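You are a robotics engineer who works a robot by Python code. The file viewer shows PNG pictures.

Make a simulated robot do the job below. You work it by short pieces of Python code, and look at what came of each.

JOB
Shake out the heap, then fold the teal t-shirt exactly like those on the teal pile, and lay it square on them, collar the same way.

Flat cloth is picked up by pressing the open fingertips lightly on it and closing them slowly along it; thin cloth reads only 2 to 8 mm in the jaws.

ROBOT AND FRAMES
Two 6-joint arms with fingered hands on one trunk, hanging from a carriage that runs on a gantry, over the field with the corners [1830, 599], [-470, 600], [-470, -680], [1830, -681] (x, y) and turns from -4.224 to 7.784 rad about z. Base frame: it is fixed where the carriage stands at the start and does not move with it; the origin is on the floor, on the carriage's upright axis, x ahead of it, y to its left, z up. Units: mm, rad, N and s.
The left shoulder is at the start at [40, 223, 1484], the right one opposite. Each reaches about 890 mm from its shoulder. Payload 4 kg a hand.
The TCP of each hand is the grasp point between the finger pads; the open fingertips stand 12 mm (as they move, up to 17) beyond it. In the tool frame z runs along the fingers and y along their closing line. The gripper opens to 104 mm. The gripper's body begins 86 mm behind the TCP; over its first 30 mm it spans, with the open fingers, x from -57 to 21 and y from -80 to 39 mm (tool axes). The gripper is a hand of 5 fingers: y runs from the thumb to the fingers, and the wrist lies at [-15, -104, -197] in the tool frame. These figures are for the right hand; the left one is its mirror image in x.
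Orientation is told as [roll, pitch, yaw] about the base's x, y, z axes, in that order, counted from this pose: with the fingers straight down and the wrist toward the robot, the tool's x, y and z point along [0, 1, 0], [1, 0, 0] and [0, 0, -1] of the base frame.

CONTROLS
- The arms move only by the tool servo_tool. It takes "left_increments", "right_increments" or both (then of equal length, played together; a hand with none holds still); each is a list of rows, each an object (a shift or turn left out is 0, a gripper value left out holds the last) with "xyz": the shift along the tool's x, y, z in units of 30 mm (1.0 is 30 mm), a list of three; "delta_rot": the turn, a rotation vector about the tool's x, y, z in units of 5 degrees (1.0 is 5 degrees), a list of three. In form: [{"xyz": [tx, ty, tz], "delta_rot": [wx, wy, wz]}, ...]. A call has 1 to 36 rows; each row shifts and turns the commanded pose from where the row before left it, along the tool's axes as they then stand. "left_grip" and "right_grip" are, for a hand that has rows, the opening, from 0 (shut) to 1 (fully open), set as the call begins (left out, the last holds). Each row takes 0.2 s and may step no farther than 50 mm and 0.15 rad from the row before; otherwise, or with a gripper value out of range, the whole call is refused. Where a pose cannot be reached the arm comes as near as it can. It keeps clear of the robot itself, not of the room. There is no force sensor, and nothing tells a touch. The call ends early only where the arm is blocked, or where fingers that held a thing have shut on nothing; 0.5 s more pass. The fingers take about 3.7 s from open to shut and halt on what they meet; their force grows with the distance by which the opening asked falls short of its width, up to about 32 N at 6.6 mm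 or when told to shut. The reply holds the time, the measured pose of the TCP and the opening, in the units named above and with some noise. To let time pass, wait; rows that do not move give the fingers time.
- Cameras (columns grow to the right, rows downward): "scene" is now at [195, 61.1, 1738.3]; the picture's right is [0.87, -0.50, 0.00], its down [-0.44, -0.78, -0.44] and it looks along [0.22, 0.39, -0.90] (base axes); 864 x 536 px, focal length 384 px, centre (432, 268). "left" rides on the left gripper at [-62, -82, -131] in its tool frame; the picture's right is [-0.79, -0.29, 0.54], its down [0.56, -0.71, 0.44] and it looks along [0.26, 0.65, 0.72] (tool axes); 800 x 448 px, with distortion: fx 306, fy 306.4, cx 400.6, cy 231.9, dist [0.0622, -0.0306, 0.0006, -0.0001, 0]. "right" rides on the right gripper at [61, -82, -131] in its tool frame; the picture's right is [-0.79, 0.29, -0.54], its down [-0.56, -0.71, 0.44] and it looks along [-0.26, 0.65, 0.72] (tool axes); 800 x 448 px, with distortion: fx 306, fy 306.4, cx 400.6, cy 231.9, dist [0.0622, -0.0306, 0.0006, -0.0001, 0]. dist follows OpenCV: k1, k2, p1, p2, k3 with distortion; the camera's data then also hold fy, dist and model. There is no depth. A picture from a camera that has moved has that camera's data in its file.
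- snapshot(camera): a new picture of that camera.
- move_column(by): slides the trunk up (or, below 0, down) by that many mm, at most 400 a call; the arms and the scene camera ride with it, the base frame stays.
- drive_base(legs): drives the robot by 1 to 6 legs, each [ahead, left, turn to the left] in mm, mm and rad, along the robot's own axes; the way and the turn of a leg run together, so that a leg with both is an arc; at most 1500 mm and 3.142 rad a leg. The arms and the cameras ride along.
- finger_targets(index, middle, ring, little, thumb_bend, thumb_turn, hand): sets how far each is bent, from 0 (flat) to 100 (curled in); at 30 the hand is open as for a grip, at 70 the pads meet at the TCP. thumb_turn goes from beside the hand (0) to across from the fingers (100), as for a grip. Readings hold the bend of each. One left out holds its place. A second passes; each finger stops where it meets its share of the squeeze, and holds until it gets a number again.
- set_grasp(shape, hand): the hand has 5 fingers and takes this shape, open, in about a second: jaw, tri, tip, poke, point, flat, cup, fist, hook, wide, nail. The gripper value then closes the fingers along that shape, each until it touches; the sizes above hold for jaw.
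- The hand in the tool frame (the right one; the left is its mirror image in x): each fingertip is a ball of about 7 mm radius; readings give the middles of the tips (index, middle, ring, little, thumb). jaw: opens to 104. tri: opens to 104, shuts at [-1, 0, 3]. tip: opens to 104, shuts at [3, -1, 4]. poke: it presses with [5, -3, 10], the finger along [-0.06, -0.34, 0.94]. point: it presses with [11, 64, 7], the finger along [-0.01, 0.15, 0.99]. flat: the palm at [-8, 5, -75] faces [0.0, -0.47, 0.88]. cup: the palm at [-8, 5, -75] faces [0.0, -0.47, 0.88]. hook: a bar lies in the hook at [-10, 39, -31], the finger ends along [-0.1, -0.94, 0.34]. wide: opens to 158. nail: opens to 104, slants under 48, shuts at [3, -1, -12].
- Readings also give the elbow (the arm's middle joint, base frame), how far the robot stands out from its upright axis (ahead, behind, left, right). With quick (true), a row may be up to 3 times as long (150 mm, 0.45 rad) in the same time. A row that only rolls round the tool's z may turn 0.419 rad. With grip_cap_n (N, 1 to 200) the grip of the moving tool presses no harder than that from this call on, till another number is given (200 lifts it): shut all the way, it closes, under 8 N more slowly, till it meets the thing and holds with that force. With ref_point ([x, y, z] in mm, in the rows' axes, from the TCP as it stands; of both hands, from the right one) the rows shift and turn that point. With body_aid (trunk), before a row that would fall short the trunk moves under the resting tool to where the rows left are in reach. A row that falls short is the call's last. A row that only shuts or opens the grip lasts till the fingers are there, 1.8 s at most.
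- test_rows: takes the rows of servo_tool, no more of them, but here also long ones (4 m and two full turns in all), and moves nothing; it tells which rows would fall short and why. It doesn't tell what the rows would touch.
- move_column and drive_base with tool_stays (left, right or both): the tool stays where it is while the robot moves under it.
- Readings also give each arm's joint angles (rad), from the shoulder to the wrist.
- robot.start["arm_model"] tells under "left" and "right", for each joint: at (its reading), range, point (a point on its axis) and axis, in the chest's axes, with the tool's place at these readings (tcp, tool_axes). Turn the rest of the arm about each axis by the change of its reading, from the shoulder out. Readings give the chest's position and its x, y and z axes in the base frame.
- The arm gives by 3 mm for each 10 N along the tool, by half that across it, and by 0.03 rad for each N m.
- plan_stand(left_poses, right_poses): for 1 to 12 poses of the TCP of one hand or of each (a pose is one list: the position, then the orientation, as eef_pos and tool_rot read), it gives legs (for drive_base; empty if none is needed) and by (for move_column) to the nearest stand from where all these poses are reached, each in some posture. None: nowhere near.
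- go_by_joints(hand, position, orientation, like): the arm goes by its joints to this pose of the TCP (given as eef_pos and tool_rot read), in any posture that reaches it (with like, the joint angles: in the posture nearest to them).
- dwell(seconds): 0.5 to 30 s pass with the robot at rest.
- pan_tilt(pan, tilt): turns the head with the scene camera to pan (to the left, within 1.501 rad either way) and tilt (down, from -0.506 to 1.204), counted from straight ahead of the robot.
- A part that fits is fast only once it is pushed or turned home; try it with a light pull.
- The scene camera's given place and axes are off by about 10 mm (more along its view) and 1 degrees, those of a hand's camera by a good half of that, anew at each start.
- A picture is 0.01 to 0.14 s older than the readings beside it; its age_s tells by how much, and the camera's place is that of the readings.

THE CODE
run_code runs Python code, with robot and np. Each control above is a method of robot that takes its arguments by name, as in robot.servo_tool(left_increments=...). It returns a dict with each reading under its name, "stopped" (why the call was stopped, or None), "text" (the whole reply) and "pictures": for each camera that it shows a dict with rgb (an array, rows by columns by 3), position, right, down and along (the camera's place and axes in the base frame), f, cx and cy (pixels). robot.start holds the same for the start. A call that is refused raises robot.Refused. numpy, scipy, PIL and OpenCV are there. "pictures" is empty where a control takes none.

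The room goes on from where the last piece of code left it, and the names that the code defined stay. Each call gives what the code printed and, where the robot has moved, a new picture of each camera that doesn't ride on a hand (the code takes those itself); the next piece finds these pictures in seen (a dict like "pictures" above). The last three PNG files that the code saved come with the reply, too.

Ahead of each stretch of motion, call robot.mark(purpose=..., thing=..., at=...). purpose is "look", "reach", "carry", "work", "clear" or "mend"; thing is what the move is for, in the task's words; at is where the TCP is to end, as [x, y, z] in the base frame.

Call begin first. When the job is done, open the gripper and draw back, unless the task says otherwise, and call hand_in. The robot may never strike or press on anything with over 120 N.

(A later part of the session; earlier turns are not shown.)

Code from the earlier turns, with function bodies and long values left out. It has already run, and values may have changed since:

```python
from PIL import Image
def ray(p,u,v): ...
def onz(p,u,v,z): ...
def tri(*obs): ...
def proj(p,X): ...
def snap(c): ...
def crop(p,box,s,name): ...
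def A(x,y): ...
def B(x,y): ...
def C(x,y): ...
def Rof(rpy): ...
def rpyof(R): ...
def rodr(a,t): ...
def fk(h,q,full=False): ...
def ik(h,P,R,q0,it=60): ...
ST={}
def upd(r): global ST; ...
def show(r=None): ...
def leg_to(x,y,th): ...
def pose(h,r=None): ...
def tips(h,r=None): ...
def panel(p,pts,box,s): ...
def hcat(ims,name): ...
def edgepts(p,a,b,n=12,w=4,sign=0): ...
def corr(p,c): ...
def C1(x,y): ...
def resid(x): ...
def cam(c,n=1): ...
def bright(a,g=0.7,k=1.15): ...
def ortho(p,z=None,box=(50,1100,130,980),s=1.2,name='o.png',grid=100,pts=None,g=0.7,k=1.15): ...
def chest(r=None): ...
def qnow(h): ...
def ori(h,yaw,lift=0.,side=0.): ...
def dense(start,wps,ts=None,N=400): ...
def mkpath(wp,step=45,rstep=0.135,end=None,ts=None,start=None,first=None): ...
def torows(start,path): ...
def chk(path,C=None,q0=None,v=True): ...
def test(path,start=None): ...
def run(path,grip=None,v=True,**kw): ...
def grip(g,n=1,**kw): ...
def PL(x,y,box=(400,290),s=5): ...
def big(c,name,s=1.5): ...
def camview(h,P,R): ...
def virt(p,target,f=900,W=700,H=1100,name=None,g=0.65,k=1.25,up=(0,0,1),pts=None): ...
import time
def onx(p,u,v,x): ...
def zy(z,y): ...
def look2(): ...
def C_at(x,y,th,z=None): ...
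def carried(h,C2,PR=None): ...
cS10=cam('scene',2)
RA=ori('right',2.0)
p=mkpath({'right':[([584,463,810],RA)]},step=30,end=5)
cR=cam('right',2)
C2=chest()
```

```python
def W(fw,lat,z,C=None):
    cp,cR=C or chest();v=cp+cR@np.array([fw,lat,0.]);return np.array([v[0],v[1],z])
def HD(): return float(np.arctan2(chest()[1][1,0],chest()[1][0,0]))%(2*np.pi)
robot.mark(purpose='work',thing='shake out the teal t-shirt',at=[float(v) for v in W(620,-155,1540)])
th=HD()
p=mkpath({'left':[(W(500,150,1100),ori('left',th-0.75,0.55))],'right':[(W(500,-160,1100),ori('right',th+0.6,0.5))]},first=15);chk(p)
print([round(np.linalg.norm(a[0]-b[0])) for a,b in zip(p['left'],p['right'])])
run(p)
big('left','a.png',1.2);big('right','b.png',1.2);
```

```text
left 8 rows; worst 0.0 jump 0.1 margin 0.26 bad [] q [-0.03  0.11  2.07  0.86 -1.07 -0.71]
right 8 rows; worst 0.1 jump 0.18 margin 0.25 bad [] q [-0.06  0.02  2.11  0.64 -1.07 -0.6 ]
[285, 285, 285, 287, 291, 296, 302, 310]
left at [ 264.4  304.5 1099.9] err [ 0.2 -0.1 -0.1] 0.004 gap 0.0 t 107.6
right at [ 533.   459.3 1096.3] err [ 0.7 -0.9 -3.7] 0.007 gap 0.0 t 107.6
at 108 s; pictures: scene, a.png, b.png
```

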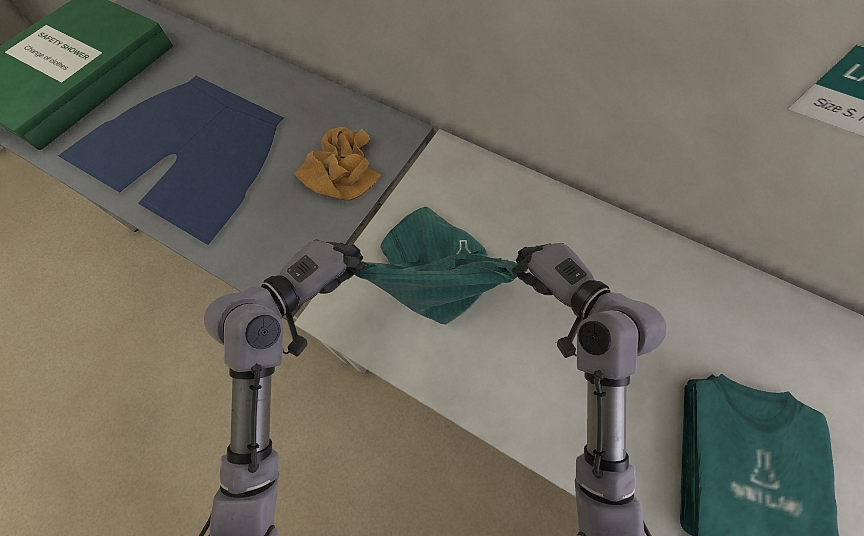

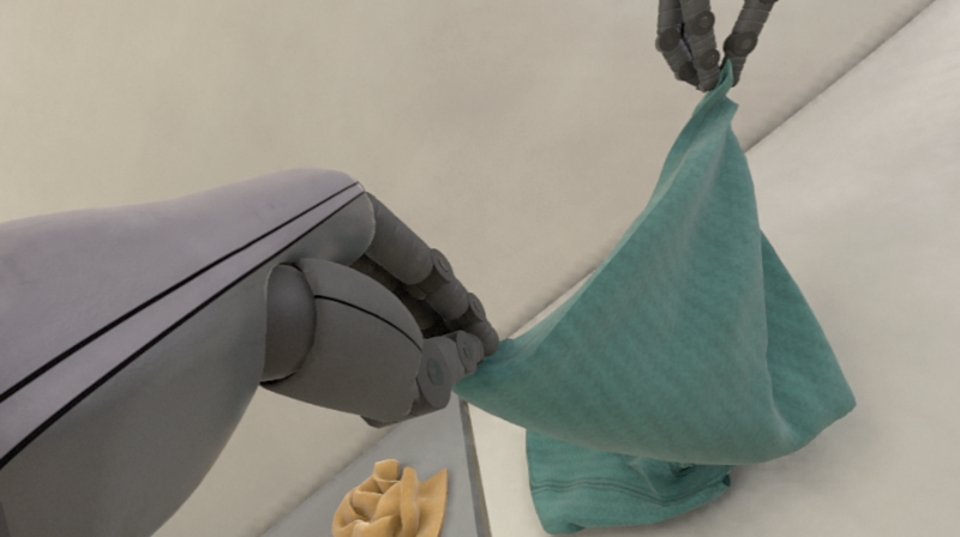

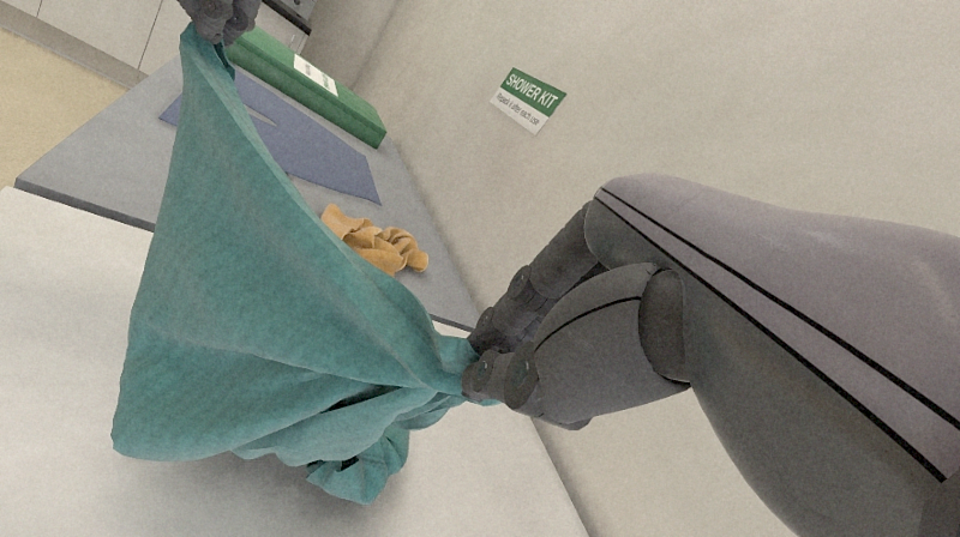

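```python
p=mkpath({'left':[(W(640,158,1560),ori('left',th-0.65,1.0))],'right':[(W(640,-158,1560),ori('right',th+0.65,1.0))]},end=20);chk(p)
run(p);time.sleep(1)
big('left','a.png',1.2);big('right','b.png',1.2);
```

```text
left 12 rows; worst 0.0 jump 0.1 margin 0.3 bad [] q [ 0.9   0.13  1.99  0.79 -1.26 -0.12]
right 12 rows; worst 0.0 jump 0.1 margin 0.27 bad [] q [ 0.9   0.13  1.99  0.79 -1.26 -0.12]
left at [ 187.   421.3 1559.2] err [ 0.  -0.2 -0.8] 0.004 gap 0.0 t 111.7
right at [ 461.6  578.5 1559.9] err [ 1.3 -1.6 -0.1] 0.009 gap 0.0 t 111.7
at 113 s; pictures: scene, a.png, b.png
```

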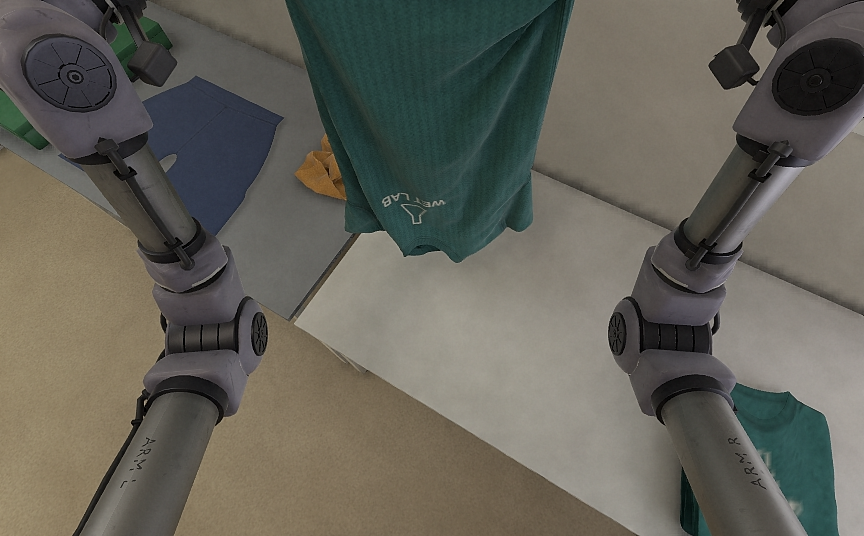

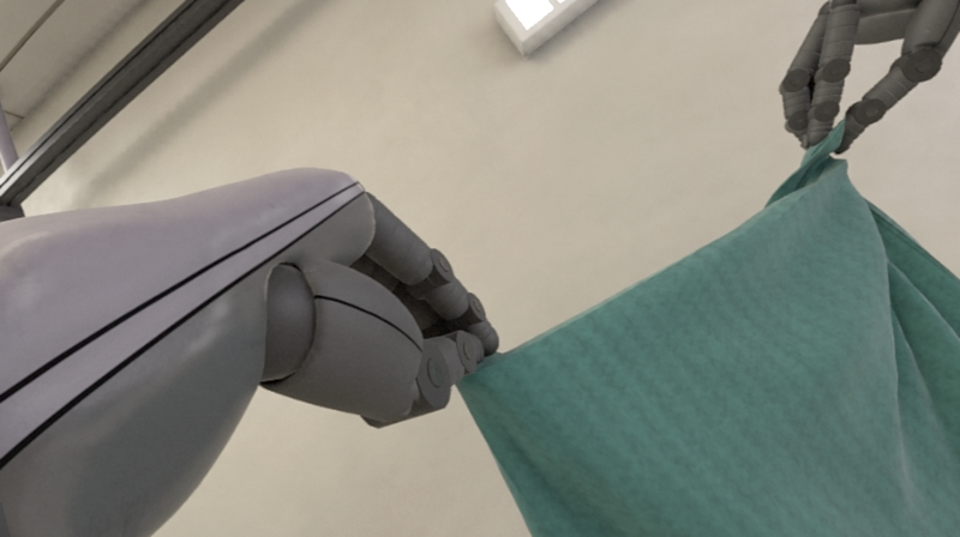

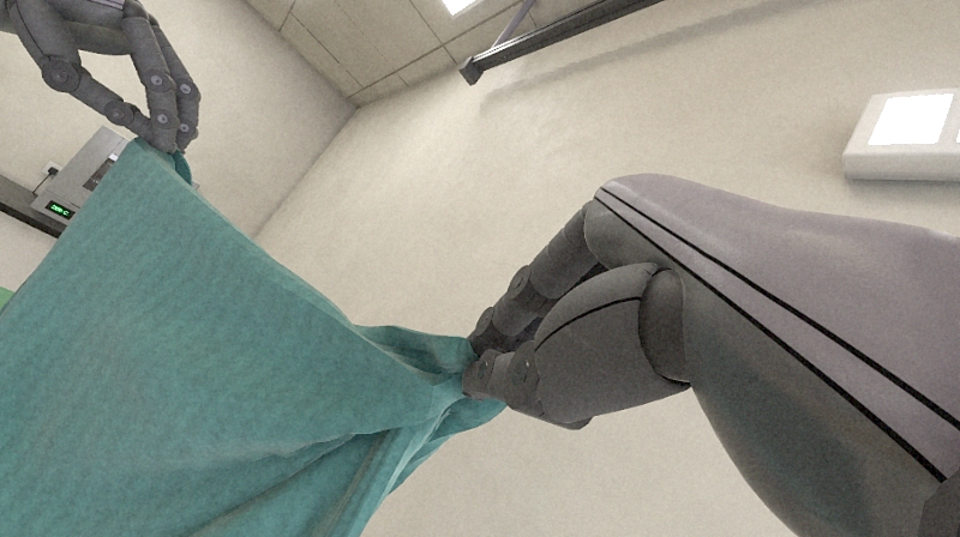

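```python
th=HD()
for z in (820,900,980,1060,1140):
    path={'left':[(W(450,250,1100),ori('left',th-0.6,0.5)),(W(250,200,z),ori('left',th-1.4,0.7)),(W(60,200,z),ori('left',th-1.57,0.7)),(W(30,0,z),ori('left',th-1.57,0.7))]}
    r=robot.test_rows(left_increments=torows(pose('left'),path['left']));print(z,r['text'][:260].split('\n')[0])
for y in (700,850,900):
    r=robot.plan_stand(right_poses=[[600,y,830,*rpyof(ori('right',np.pi))]],left_poses=[[600,y-450,830,*rpyof(ori('left',np.pi))]]);print(y,r['text'])
cS11=cam('scene');virt(cS11,W(640,0,1050),f=1000,W=1000,H=800,name='a.png');
```

```text
820 every row is in reach
900 every row is in reach
980 every row is in reach
1060 left hand would fall short: row 4 (row 4: the arm would meet the robot's body; short by 5.0 mm and 0.0 rad; another posture of the arm reaches the last pose; with body_aid the robot looks for a place from which the rows are in reach)
1140 left hand would fall short: row 3, 4 (row 3: joint 4 at its end (1 is at the shoulder); short by 167.0 mm and 0.14 rad; another posture of the arm reaches the last pose; with body_aid the robot looks for a place from which the rows are in reach)
700 legs: [[375.0, -300.0, 0.0], [0.0, 0.0, 0.262]]
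by: 0.0
850 legs: [[508.7, -416.5, 0.0]]
by: 0.0
900 legs: [[500.2, -431.0, 0.0]]
by: 0.0
at 116 s; pictures: scene, a.png
```

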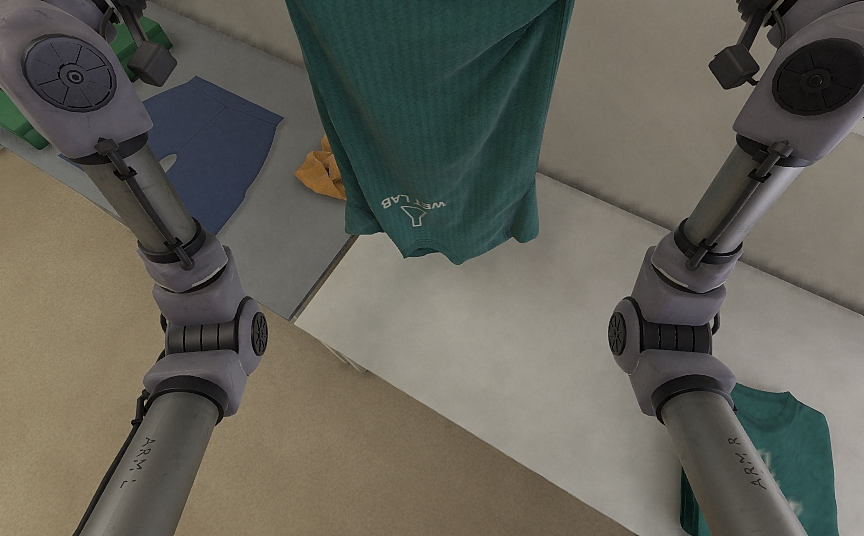

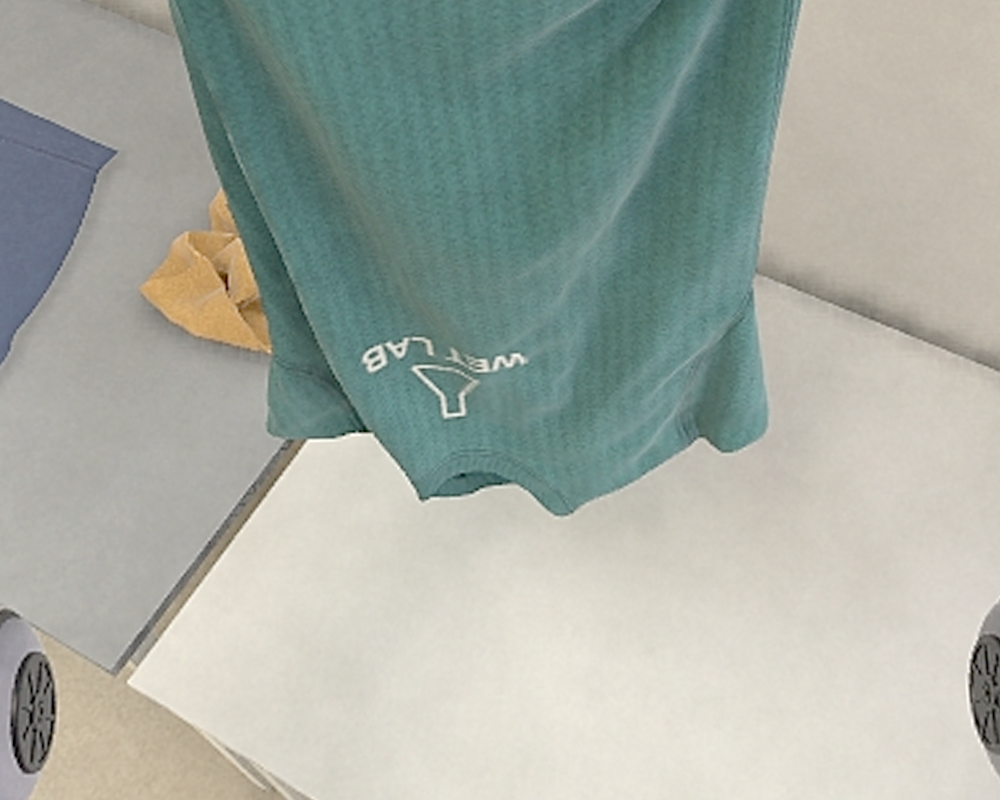

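```python
C2=C_at(880,580,np.pi)
sL=carried('left',C2);sR=carried('right',C2);print(sL[0],sR[0])
yR,yL=783,467
def laywp(pts,yL,yR,inL=0.65,inR=0.15,th=np.pi):
    return {'left':[([x,yL,z],ori('left',th-inL,lf)) for x,z,lf in pts],'right':[([x,yR,z],ori('right',th+inR,lf)) for x,z,lf in pts]}
p0=mkpath(laywp([(120,1530,1.0)],yL,yR),start={'left':sL,'right':sR});q=chk(p0,C2)
for lf in ([0.8,0.5,0.2,0.1],[0.9,0.9,0.6,0.3],[0.9,1.0,0.9,0.5]):
    p1=mkpath(laywp([(260,1440,lf[0]),(480,1230,lf[1]),(700,1010,lf[2]),(885,835,lf[3])],yL,yR),start={h:p0[h][-1] for h in p0});print(lf);chk(p1,C2,q)
```

```text
[ 240.105  421.927 1559.386] [ 242.008  738.316 1560.063]
left 4 rows; worst 0.0 jump 0.15 margin 0.38 bad [] q [ 1.05 -0.02  1.48  0.76 -1.03 -0.42]
right 4 rows; worst 0.0 jump 0.18 margin 0.31 bad [] q [ 0.96 -0.09  1.6   0.1  -0.93 -0.11]
[0.8, 0.5, 0.2, 0.1]
left 24 rows; worst 80.7 jump 0.18 margin 0.0 bad [8, 9, 10, 11, 12, 13, 14, 15, 16, 17, 18] q [-1.1  -0.15  1.89  1.13 -0.49 -1.75]
right 24 rows; worst 102.6 jump 0.86 margin 0.0 bad [7, 8, 9, 10, 11, 12, 13, 14, 15, 16, 20, 21, 22] q [-1.14  0.1   1.86  1.9  -0.08 -1.92]
[0.9, 0.9, 0.6, 0.3]
left 24 rows; worst 44.9 jump 0.19 margin 0.0 bad [8, 9, 10, 11, 12, 13, 14] q [-1.06  0.04  1.74  1.89 -0.53 -2.3 ]
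right 24 rows; worst 69.2 jump 1.18 margin 0.0 bad [7, 8, 9, 10, 11, 12, 13, 14, 17, 18, 19, 20, 21, 22, 23] q [-1.07  0.2   1.47  2.86 -0.55 -2.99]
[0.9, 1.0, 0.9, 0.5]
left 24 rows; worst 19.7 jump 0.35 margin 0.0 bad [8, 9, 10, 11] q [-0.97  0.13  1.48  2.36 -0.79 -2.7 ]
right 24 rows; worst 74.6 jump 1.15 margin 0.0 bad [7, 8, 9, 10, 11, 12, 13, 14, 15, 16, 17, 18, 19, 20, 21, 22, 23] q [-0.98  0.18  1.22  2.86 -0.91 -3.  ]
at 116 s; pictures: none, as the robot has not moved
```

```python
p1=mkpath(laywp([(250,1450,0.9),(390,1320,0.75)],yL,yR),start={h:p0[h][-1] for h in p0});q1=chk(p1,C2,q)
C3=C_at(1160,580,np.pi)
q2=chk({h:[p1[h][-1]] for h in p1},C3,q1)
p2=mkpath(laywp([(640,1075,0.5),(885,835,0.2)],yL,yR),start={h:p1[h][-1] for h in p0});chk(p2,C3,q2)
robot.mark(purpose='carry',thing='teal t-shirt, to lay it flat along the table',at=[240,740,1560])
lg=leg_to(880,575,np.pi);print(lg)
upd(robot.drive_base(legs=[lg]));show();print(ST['stands out'])
```

```text
left 8 rows; worst 0.0 jump 0.19 margin 0.02 bad [] q [ 0.19 -0.16  2.49  0.57 -1.45 -0.39]
right 8 rows; worst 16.9 jump 0.17 margin 0.0 bad [7] q [ 0.12 -0.32  2.51  0.05 -1.31 -0.34]
left 1 rows; worst 0.1 jump 1.14 margin 0.37 bad [] q [ 0.84 -0.03  1.35  0.75 -0.99 -0.62]
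right 1 rows; worst 0.0 jump 1.03 margin 0.31 bad [] q [ 0.72 -0.09  1.48  0.11 -0.81 -0.16]
left 16 rows; worst 0.0 jump 0.13 margin 0.22 bad [] q [-0.51 -0.18  1.77  0.64 -0.72 -1.16]
right 16 rows; worst 0.0 jump 0.11 margin 0.24 bad [] q [-0.58 -0.13  1.74  0.28 -0.34 -0.49]
[114.27501082365887, -694.2139625351425, 1.0435926535897933]
time_s 120.1; left_eef_pos [247.7, 421.6, 1560.1]; left_tool_rot [0.005, -1.002, 2.499]; left_finger_gap 0.0; right_eef_pos [247.6, 738.1, 1560.2]; right_tool_rot [-0.014, -1.005, -2.477]; right_finger_gap 0.0; robot x, y, heading [892.2, 582.8, -3.132]; chest position [886.7, 583.9, 1484.1]; trunk travel left (down, up) [-657.0, 143.0]; 
[670.0, 90.0, 360.0, 360.0]
at 120 s; pictures: scene
```

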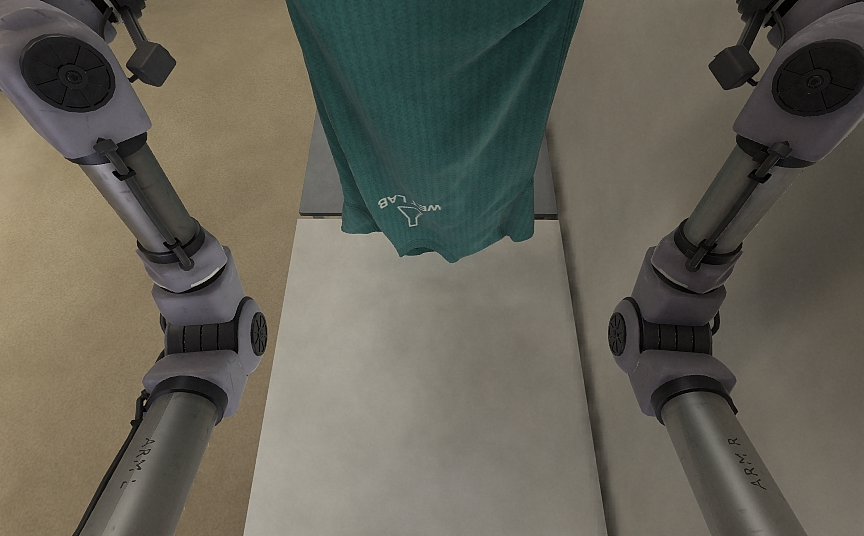

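```python
yL,yR=397,713
robot.mark(purpose='work',thing='shake out the teal t-shirt',at=[200,713,1570])
p=mkpath(laywp([(200,1560,1.0)],yL,yR,0.45,0.55),step=25);chk(p);run(p)
sh={}
for h in ('left','right'):
    P,R=pose(h);up=P+[0,0,90];sh[h]=[(up,R),(up,R),(P,R),(P,R),(up,R),(up,R),(P,R),(P,R)]
run(sh,quick=True);time.sleep(2);print(ST['stands out'])
cS12=cam('scene');v=virt(cS12,[200,555,1050],f=1100,W=1000,H=800,name='a.png')
```

```text
left 3 rows; worst 0.0 jump 0.08 margin 0.46 bad [] q [ 0.94  0.05  1.86  0.54 -1.19 -0.14]
right 3 rows; worst 0.0 jump 0.08 margin 0.35 bad [] q [ 0.96 -0.05  1.84  0.54 -1.21 -0.2 ]
left at [ 200.   397.5 1559.9] err [ 0.   0.5 -0.1] 0.007 gap 0.0 t 121.5
right at [ 200.   712.7 1559.8] err [ 0.  -0.3 -0.2] 0.003 gap 0.0 t 121.5
left at [ 199.8  396.9 1560.1] err [-0.2 -0.6  0.2] 0.01 gap 0.0 t 123.8
right at [ 199.6  713.3 1560.2] err [-0.4  0.6  0.4] 0.002 gap 0.0 t 123.8
[710.0, 90.0, 340.0, 310.0]
at 126 s; pictures: scene, a.png
```

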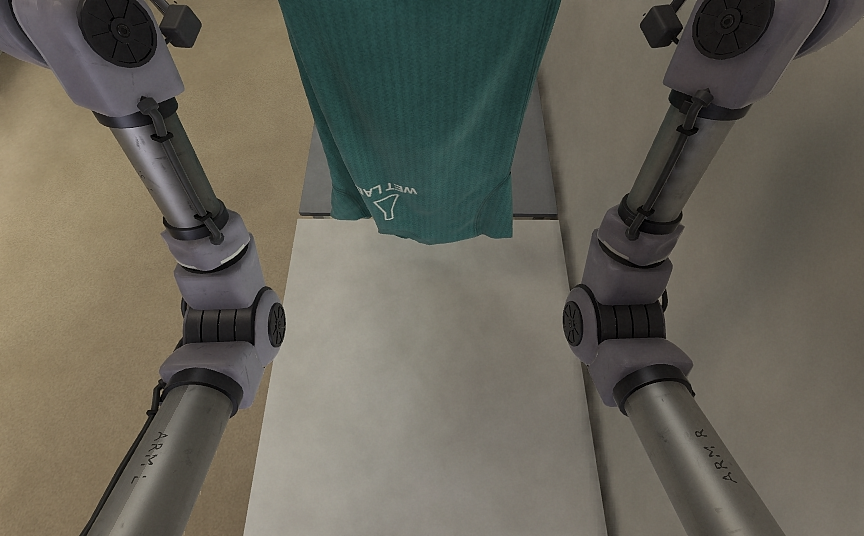

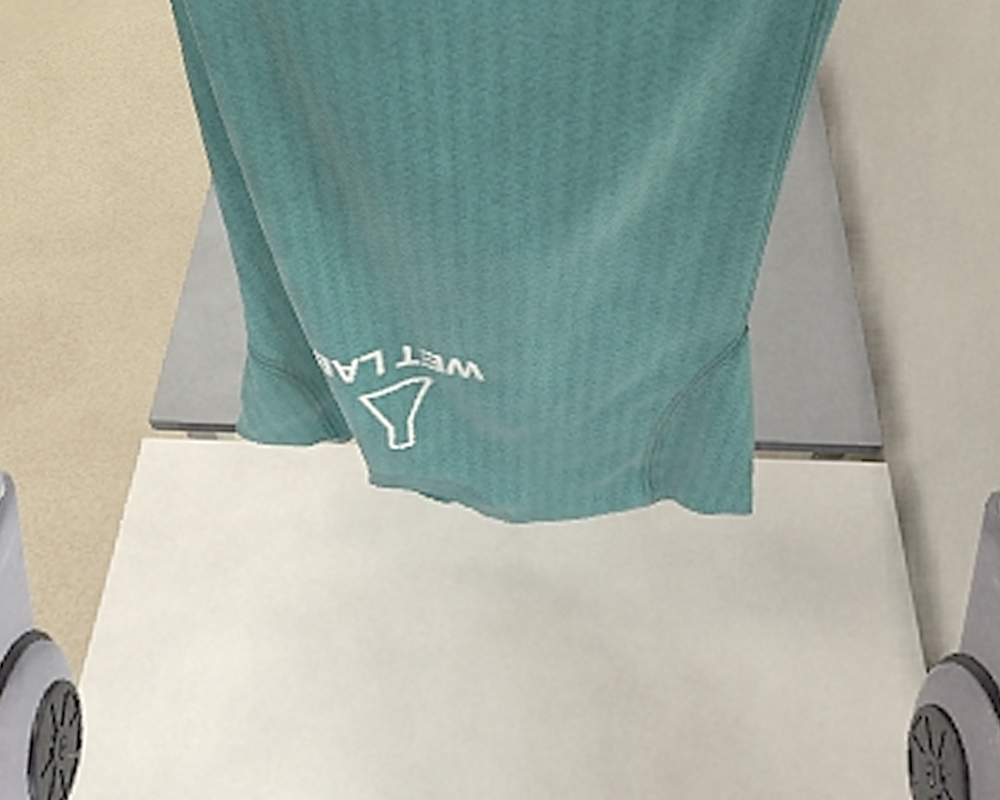

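```python
for x in (180,200,230,260): print(x,onx(cS12,430,244,x).round(),onx(cS12,512,238,x).round(),onx(cS12,333,217,x).round())
p0=mkpath(laywp([(120,1545,1.0)],yL,yR,0.45,0.55),step=25);q=chk(p0)
p1=mkpath(laywp([(235,1470,0.95),(370,1345,0.8)],yL,yR,0.45,0.65),start={h:p0[h][-1] for h in p0},step=35);q1=chk(p1,None,q)
r=robot.test_rows(**{h+'_increments':torows(pose(h),p0[h]+p1[h]) for h in p0});print(r['text'][:400])
```

```text
180 [180. 570. 811.] [180. 791. 848.] [180. 332. 951.]
200 [200. 570. 849.] [200. 782. 885.] [200. 342. 983.]
230 [230. 570. 906.] [230. 769. 939.] [ 230.  357. 1032.]
260 [260. 571. 963.] [260. 756. 994.] [ 260.  371. 1080.]
left 4 rows; worst 0.0 jump 0.09 margin 0.45 bad [] q [ 1.05  0.04  1.51  0.6  -0.99 -0.29]
right 4 rows; worst 0.0 jump 0.1 margin 0.36 bad [] q [ 1.07 -0.03  1.49  0.63 -1.01 -0.34]
left 10 rows; worst 0.0 jump 0.14 margin 0.04 bad [] q [ 0.2   0.1   2.47  0.52 -1.24 -0.13]
right 10 rows; worst 0.0 jump 0.14 margin 0.08 bad [] q [ 0.26  0.    2.43  0.66 -1.33 -0.27]
every row is in reach
left fingertips at the last pose, as now bent (base frame): [[366.0, 405.0, 1347.0], [355.0, 392.0, 1348.0], [358.0, 373.0, 1345.0], [357.0, 354.0, 1355.0], [368.0, 396.0, 1350.0]]
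right fingertips at the last pose, as now bent (base frame): [[368.0, 703.0, 1344.0], [359.0, 716.0, 1344.0], [353.0, 732.0, 1344.0], [350.0, 751.0, 1353.0], [371.0, 714.0, 1336.0]]
at 127 s; pictures: scene
```

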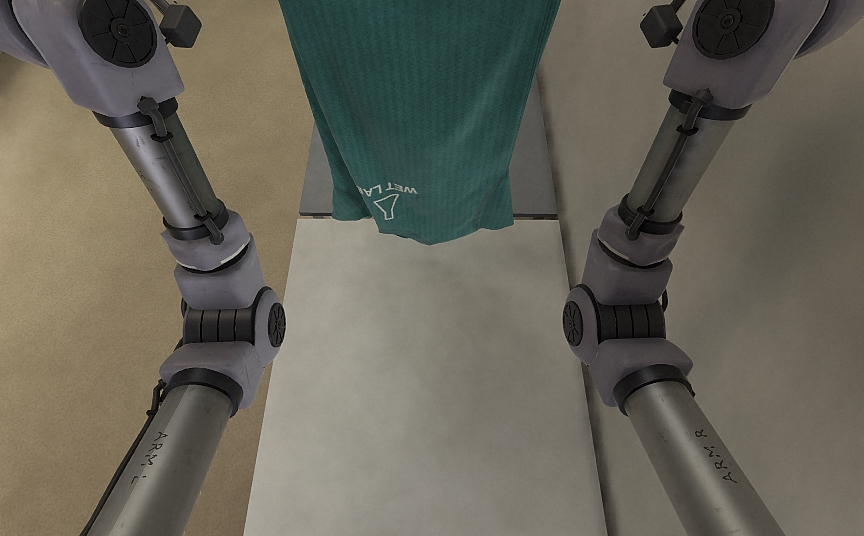

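```python
robot.mark(purpose='work',thing='lay the teal t-shirt flat, face down',at=[880,713,835])
run({h:p0[h]+p1[h] for h in p0});print(ST['stands out'])
cS13=cam('scene');v=virt(cS13,[250,555,900],f=1100,W=1000,H=800,name='a.png')
```

```text
left at [ 369.9  396.5 1344.4] err [-0.1 -0.5 -0.6] 0.008 gap 0.0 t 130.9
right at [ 369.8  711.4 1344. ] err [-0.2 -1.6 -1. ] 0.004 gap 0.0 t 130.9
[550.0, 90.0, 340.0, 320.0]
at 131 s; pictures: scene, a.png
```

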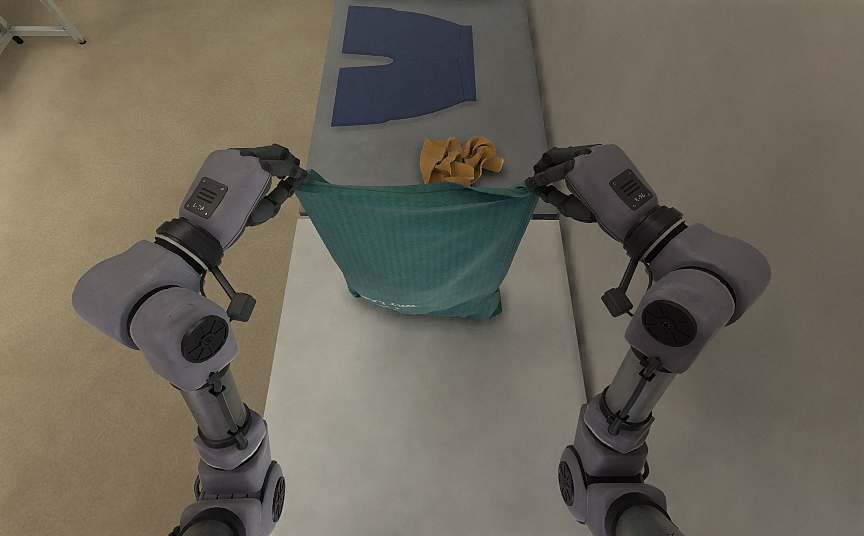

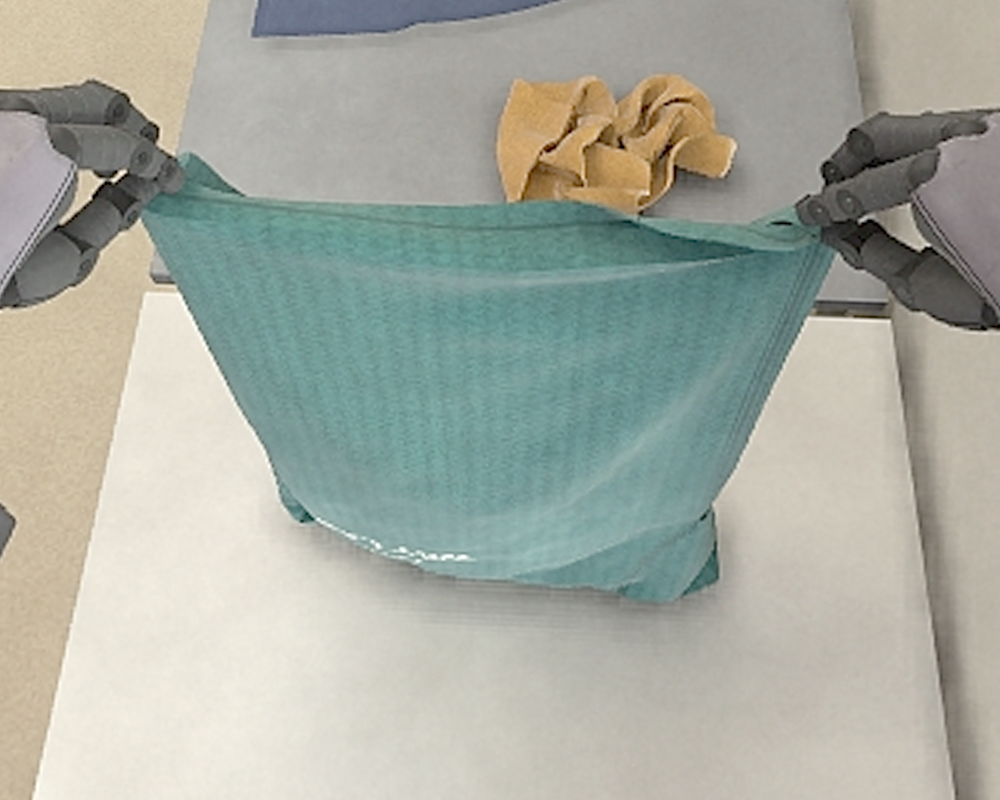

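```python
upd(robot.drive_base(legs=[leg_to(1130,572,np.pi)],tool_stays='both'));show();print(ST['stands out'])
p2=mkpath(laywp([(630,1090,0.55),(875,850,0.25)],yL,yR,0.4,0.7),step=38,end=15);chk(p2);test(p2)
```

```text
Traceback (most recent call last):
  File "code57", line 2, in <module>
    upd(robot.drive_base(legs=[leg_to(1130,572,np.pi)],tool_stays='both'));show();print(ST['stands out'])
        ~~~~~~~~~~~~~~~~^^^^^^^^^^^^^^^^^^^^^^^^^^^^^^^^^^^^^^^^^^^^^^^^^
Refused: 155485.11971793007 is not a number from -1500 to 1500
at 131 s; pictures: none, as the robot has not moved
```

```python
def leg_to(x,y,th):
    cp,cR=chest();X,Y=cp[:2];H=HD();d=(th-H+np.pi)%(2*np.pi)-np.pi
    v=np.array([x-X,y-Y]);a=-(H+d/2);v=np.array([[np.cos(a),-np.sin(a)],[np.sin(a),np.cos(a)]])@v
    if abs(d)>1e-3: v=v/(2*np.sin(d/2)/d)
    return [float(v[0]),float(v[1]),float(d)]
lg=leg_to(1130,572,np.pi);print(lg);assert abs(lg[2])<0.05
upd(robot.drive_base(legs=[lg],tool_stays='both'));show();print(ST['stands out'])
p2=mkpath(laywp([(630,1090,0.55),(875,850,0.25)],yL,yR,0.4,0.7),step=38,end=15);chk(p2);test(p2)
```

```text
[-243.2601439540102, 12.790671615398793, -0.006499908460653625]
time_s 137.8; left_eef_pos [366.8, 397.6, 1344.7]; left_tool_rot [-0.002, -0.803, 2.686]; left_finger_gap 0.0; right_eef_pos [367.3, 712.4, 1344.7]; right_tool_rot [0.003, -0.803, -2.501]; right_finger_gap 0.0; robot x, y, heading [1130.4, 572.4, 3.144]; chest position [1127.4, 572.1, 1484.1]; trunk travel left (down, up) [-657.0, 143.0]; 
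[790.0, 90.0, 340.0, 340.0]
left 20 rows; worst 0.0 jump 0.11 margin 0.32 bad [] q [-0.65 -0.07  1.86  0.7  -0.48 -0.97]
right 20 rows; worst 0.0 jump 0.11 margin 0.35 bad [] q [-0.58 -0.05  1.86  0.84 -0.73 -1.23]
every row is in reach
left fingertips at the last pose, as now bent (base frame): [[870.0, 406.0, 847.0], [861.0, 392.0, 846.0], [864.0, 374.0, 850.0], [859.0, 356.0, 862.0], [870.0, 398.0, 853.0]]
right fingertips at the last pose, as now bent (base frame): [[875.0, 706.0, 846.0], [865.0, 719.0, 847.0], [858.0, 734.0, 849.0], [849.0, 748.0, 862.0], [880.0, 719.0, 844.0]]
at 138 s; pictures: scene
```

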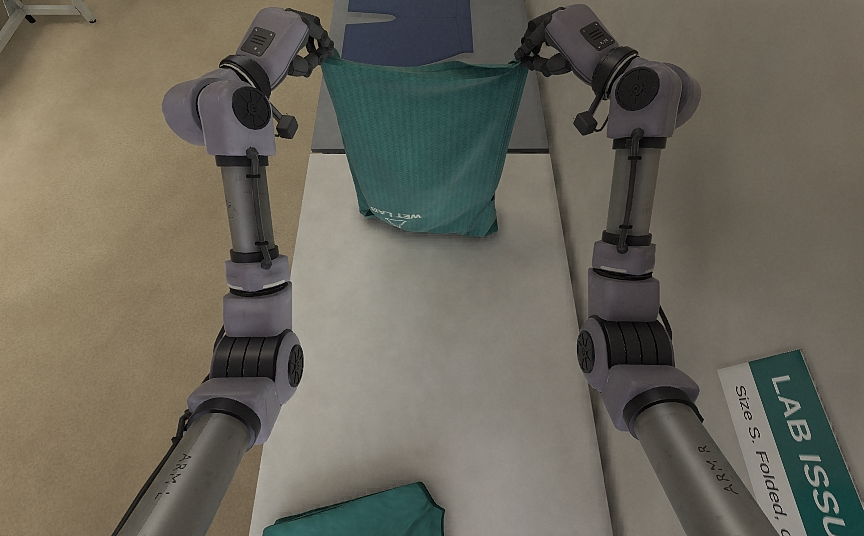

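```python
run(p2);print(ST['stands out'])
cS14=cam('scene',2);ortho(cS14,803,(50,1050,150,980),1.3,'a.png');
```

```text
left at [875.  397.5 849.1] err [ 0.   0.5 -0.9] 0.0 gap 0.0 t 142.9
right at [875.6 714.3 849.9] err [ 0.6  1.3 -0.1] 0.003 gap 0.0 t 142.9
[300.0, 210.0, 300.0, 310.0]
at 143 s; pictures: scene, a.png
```

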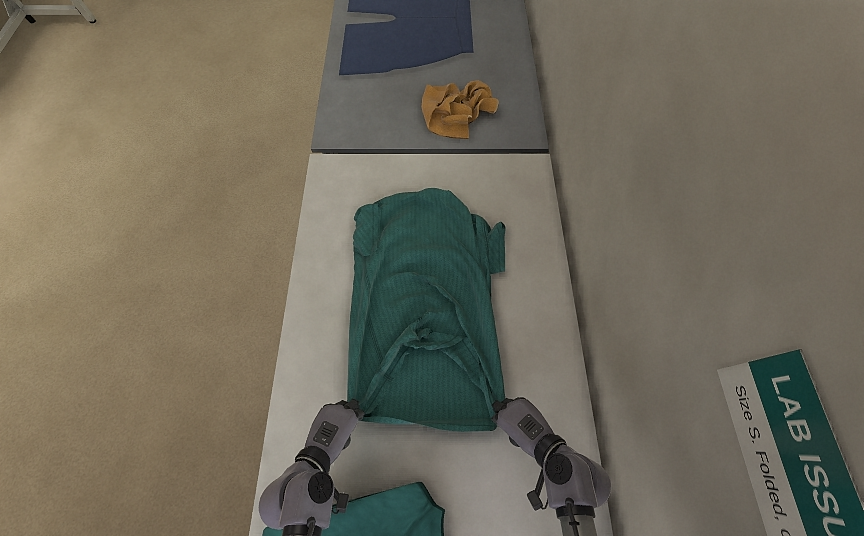

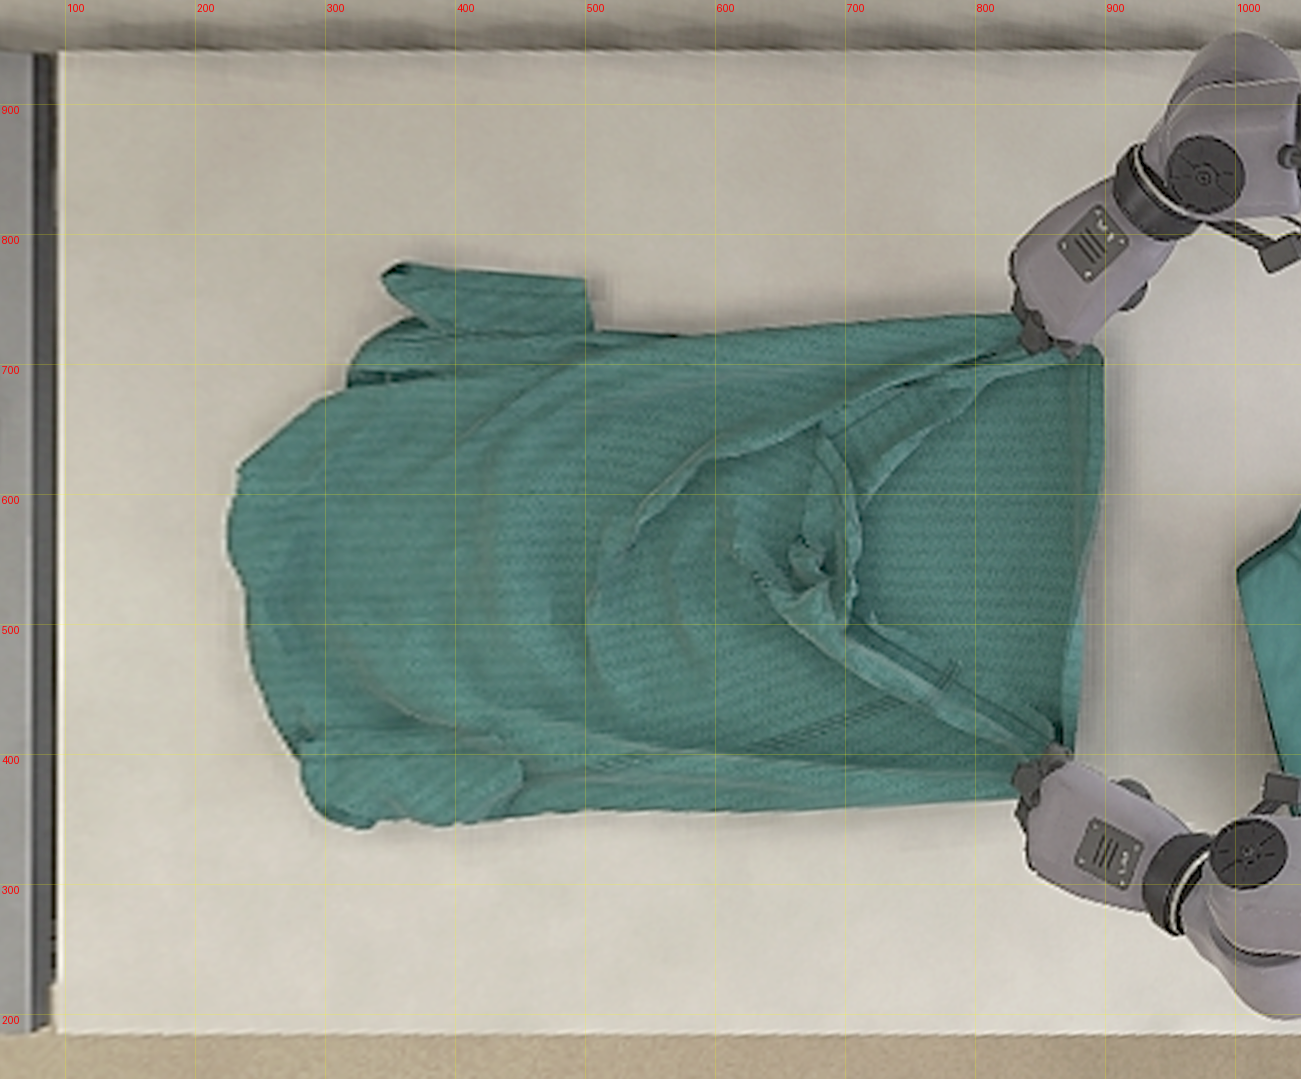

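```python
cL14=cam('left',2);cR14=cam('right',2)
v1=virt(cL14,[760,480,810],f=900,W=700,H=600);v2=virt(cR14,[760,480,810],f=1300,W=700,H=600);hcat([v1['im'],v2['im']],'a.png')
ortho(cS14,810,(580,900,340,660),3.5,'b.png',50,g=0.6,k=1.3);
```

```text
at 144 s; pictures: a.png, b.png
```

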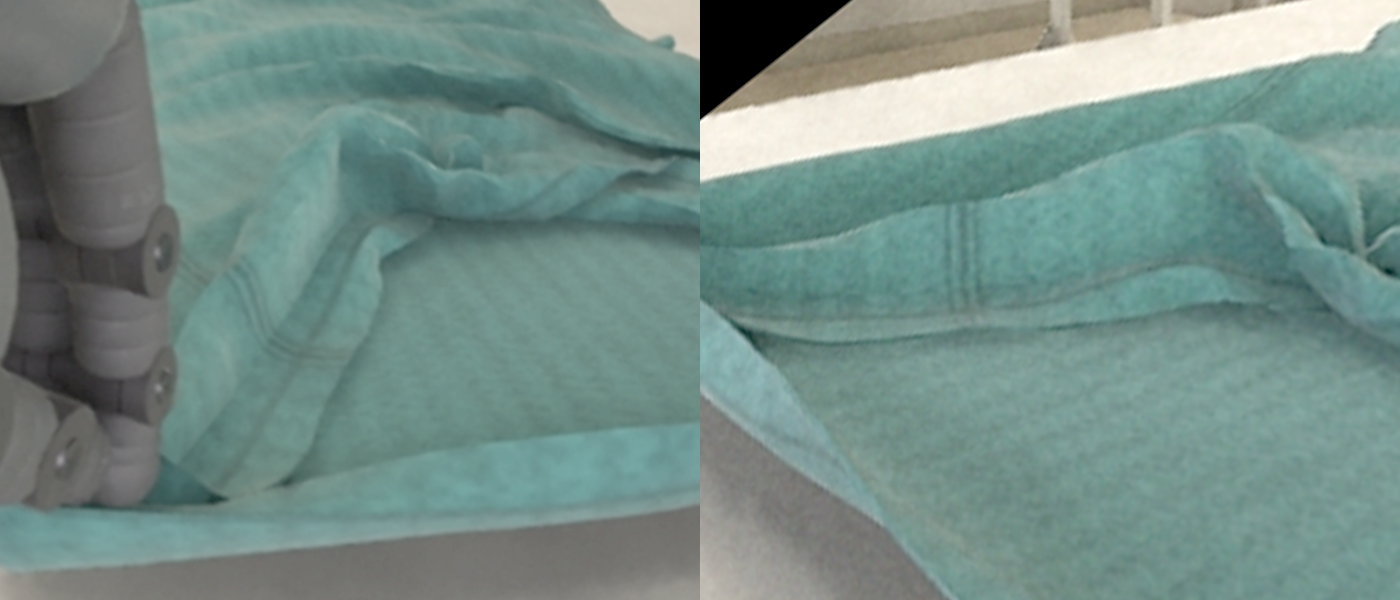

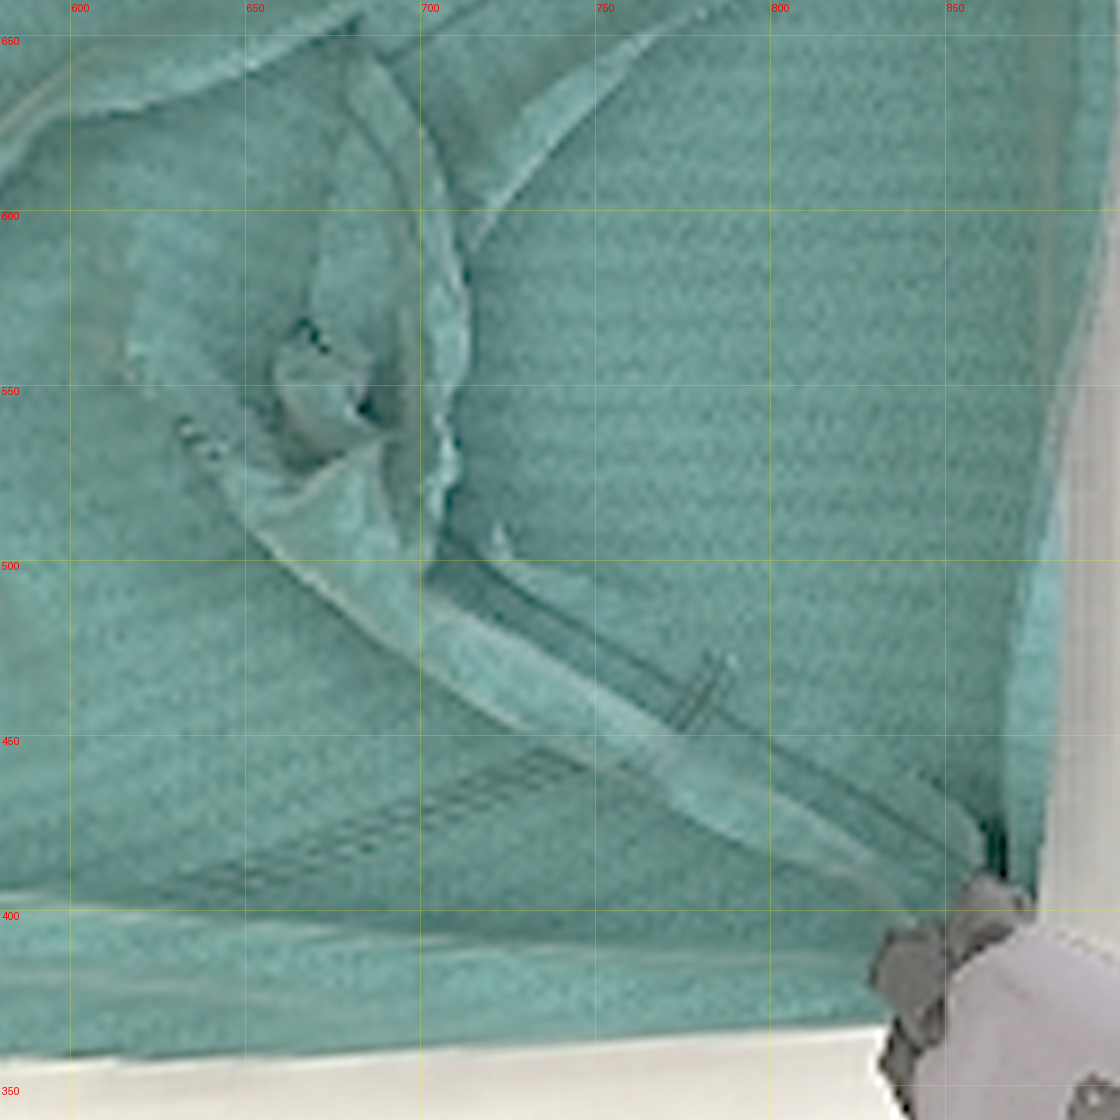

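```python
print(tri((v1,238,268),(v2,260,203)),tri((v1,352,358),(v2,268,327)))
robot.mark(purpose='reach',thing='hem corner of the teal t-shirt',at=[775,447,830])
grip({'left':0.42},n=1)
RB=ori('left',1.45)
p=mkpath({'left':[([865,400,895],ori('left',2.5,0.2)),([778,446,900],RB)]},end=20);chk(p);test(p)
```

```text
(array([764.533, 444.202, 830.683]), [1.4756494108648976, 1.4756494108646605]) (array([786.071, 473.237, 806.461]), [0.6498642329528783, 0.6498642329531678])
left gap 44.3 pos [874.9, 397.1, 849.1] bend [53.0, 53.0, 53.0, 53.0, 53.0, 100.0] t 144.7
left 10 rows; worst 0.0 jump 0.18 margin 0.27 bad [] q [-0.02 -0.13  1.66  0.52 -1.71 -1.63]
every row is in reach
left fingertips at the last pose, as now bent (base frame): [[789.0, 474.0, 897.0], [772.0, 476.0, 897.0], [754.0, 478.0, 901.0], [733.0, 481.0, 913.0], [774.0, 416.0, 898.0]]
at 145 s; pictures: scene
```

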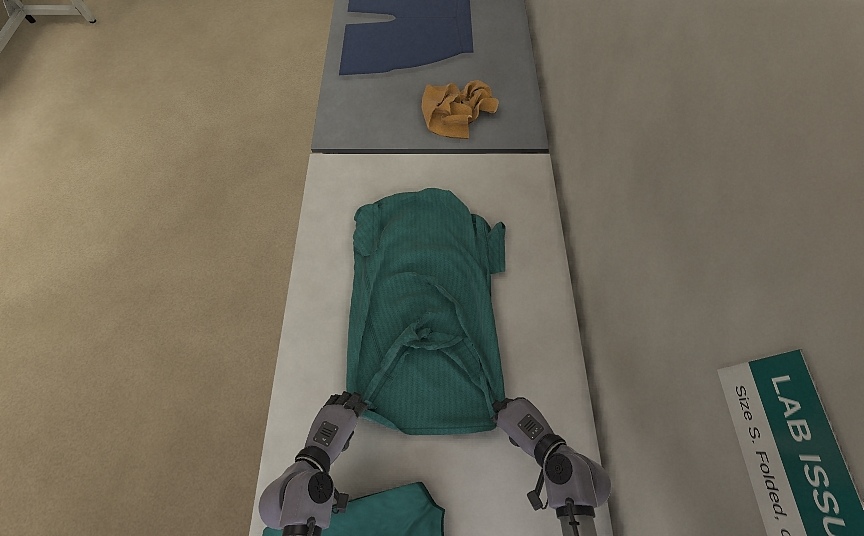

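```python
run(p)
cL15=cam('left',2);cR15=cam('right',2)
pts=[[764.5,444,831],[786,473,806]]
v1=virt(cL15,[770,450,820],f=900,W=700,H=600,pts=pts);v2=virt(cR15,[770,450,820],f=1300,W=700,H=600,pts=pts);hcat([v1['im'],v2['im']],'a.png')
```

```text
left at [778.5 446.6 900.6] err [0.5 0.6 0.6] 0.003 gap 44.3 t 147.3
at 148 s; pictures: scene, a.png
```

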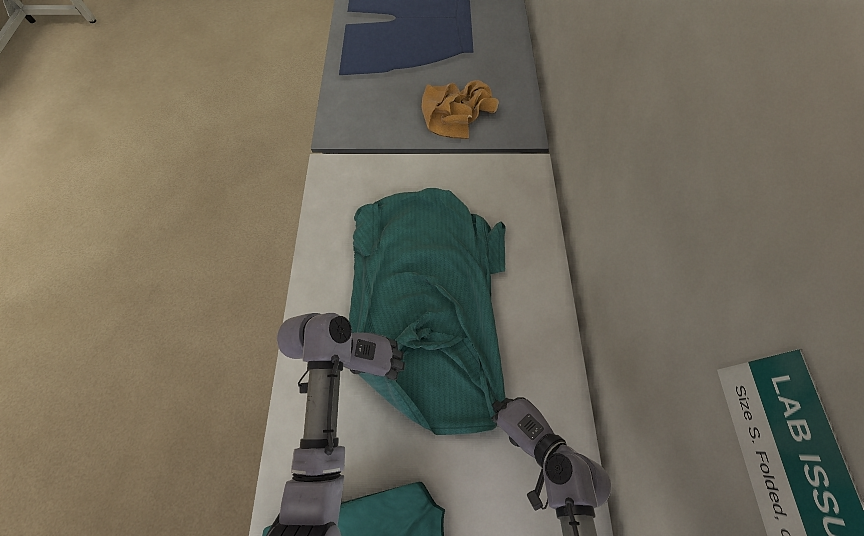

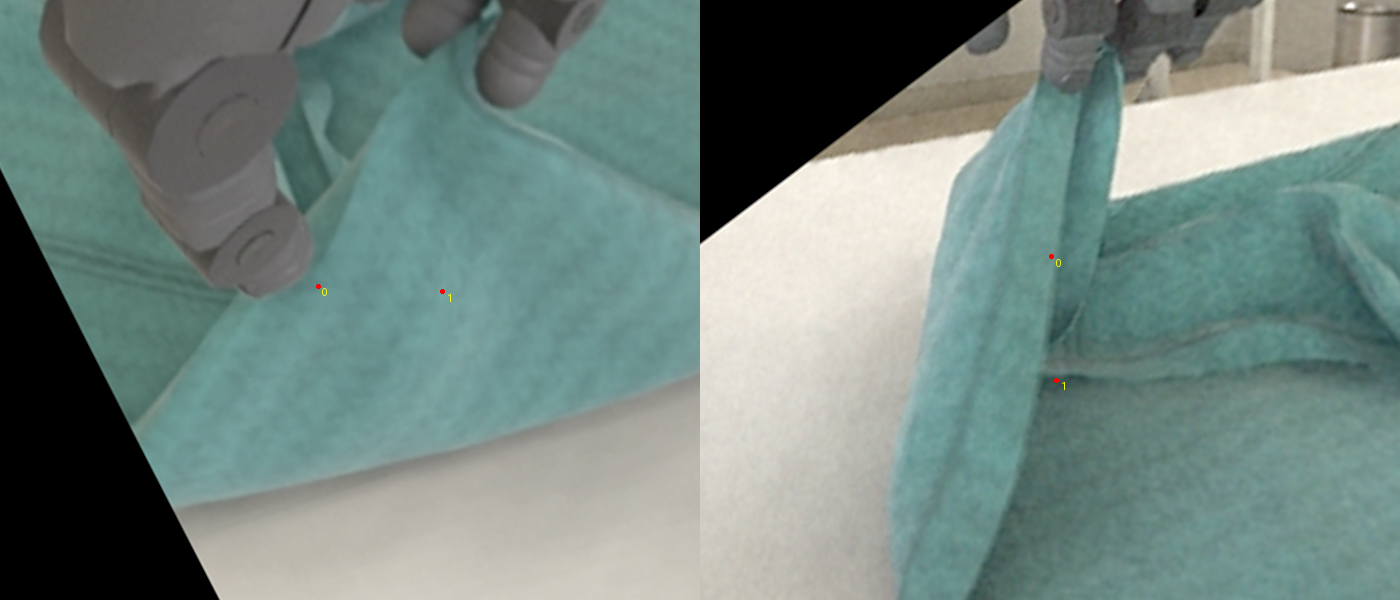

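```python
robot.mark(purpose='mend',thing='hem of the teal t-shirt, clinging to the left fingers',at=[870,385,860])
p=mkpath({'left':[([868,385,865],ori('left',1.9,0.0))]},end=20);chk(p);run(p)
grip({'left':1.0},n=1)
cL15=cam('left',1);cR15=cam('right',1)
v1=virt(cL15,[860,410,840],f=800,W=700,H=600,pts=tips('left'));v2=virt(cR15,[850,400,840],f=1300,W=700,H=600,pts=tips('left'));hcat([v1['im'],v2['im']],'a.png')
```

```text
left 4 rows; worst 0.0 jump 0.12 margin 0.32 bad [] q [-0.39  0.06  1.88  0.69 -1.29 -1.34]
left at [867.1 383.8 865.3] err [-0.9 -1.2  0.3] 0.001 gap 44.3 t 149.1
left gap 96.7 pos [867.0, 384.2, 865.2] bend [30.0, 30.0, 30.0, 31.0, 34.0, 98.0] t 150.7
at 151 s; pictures: scene, a.png
```

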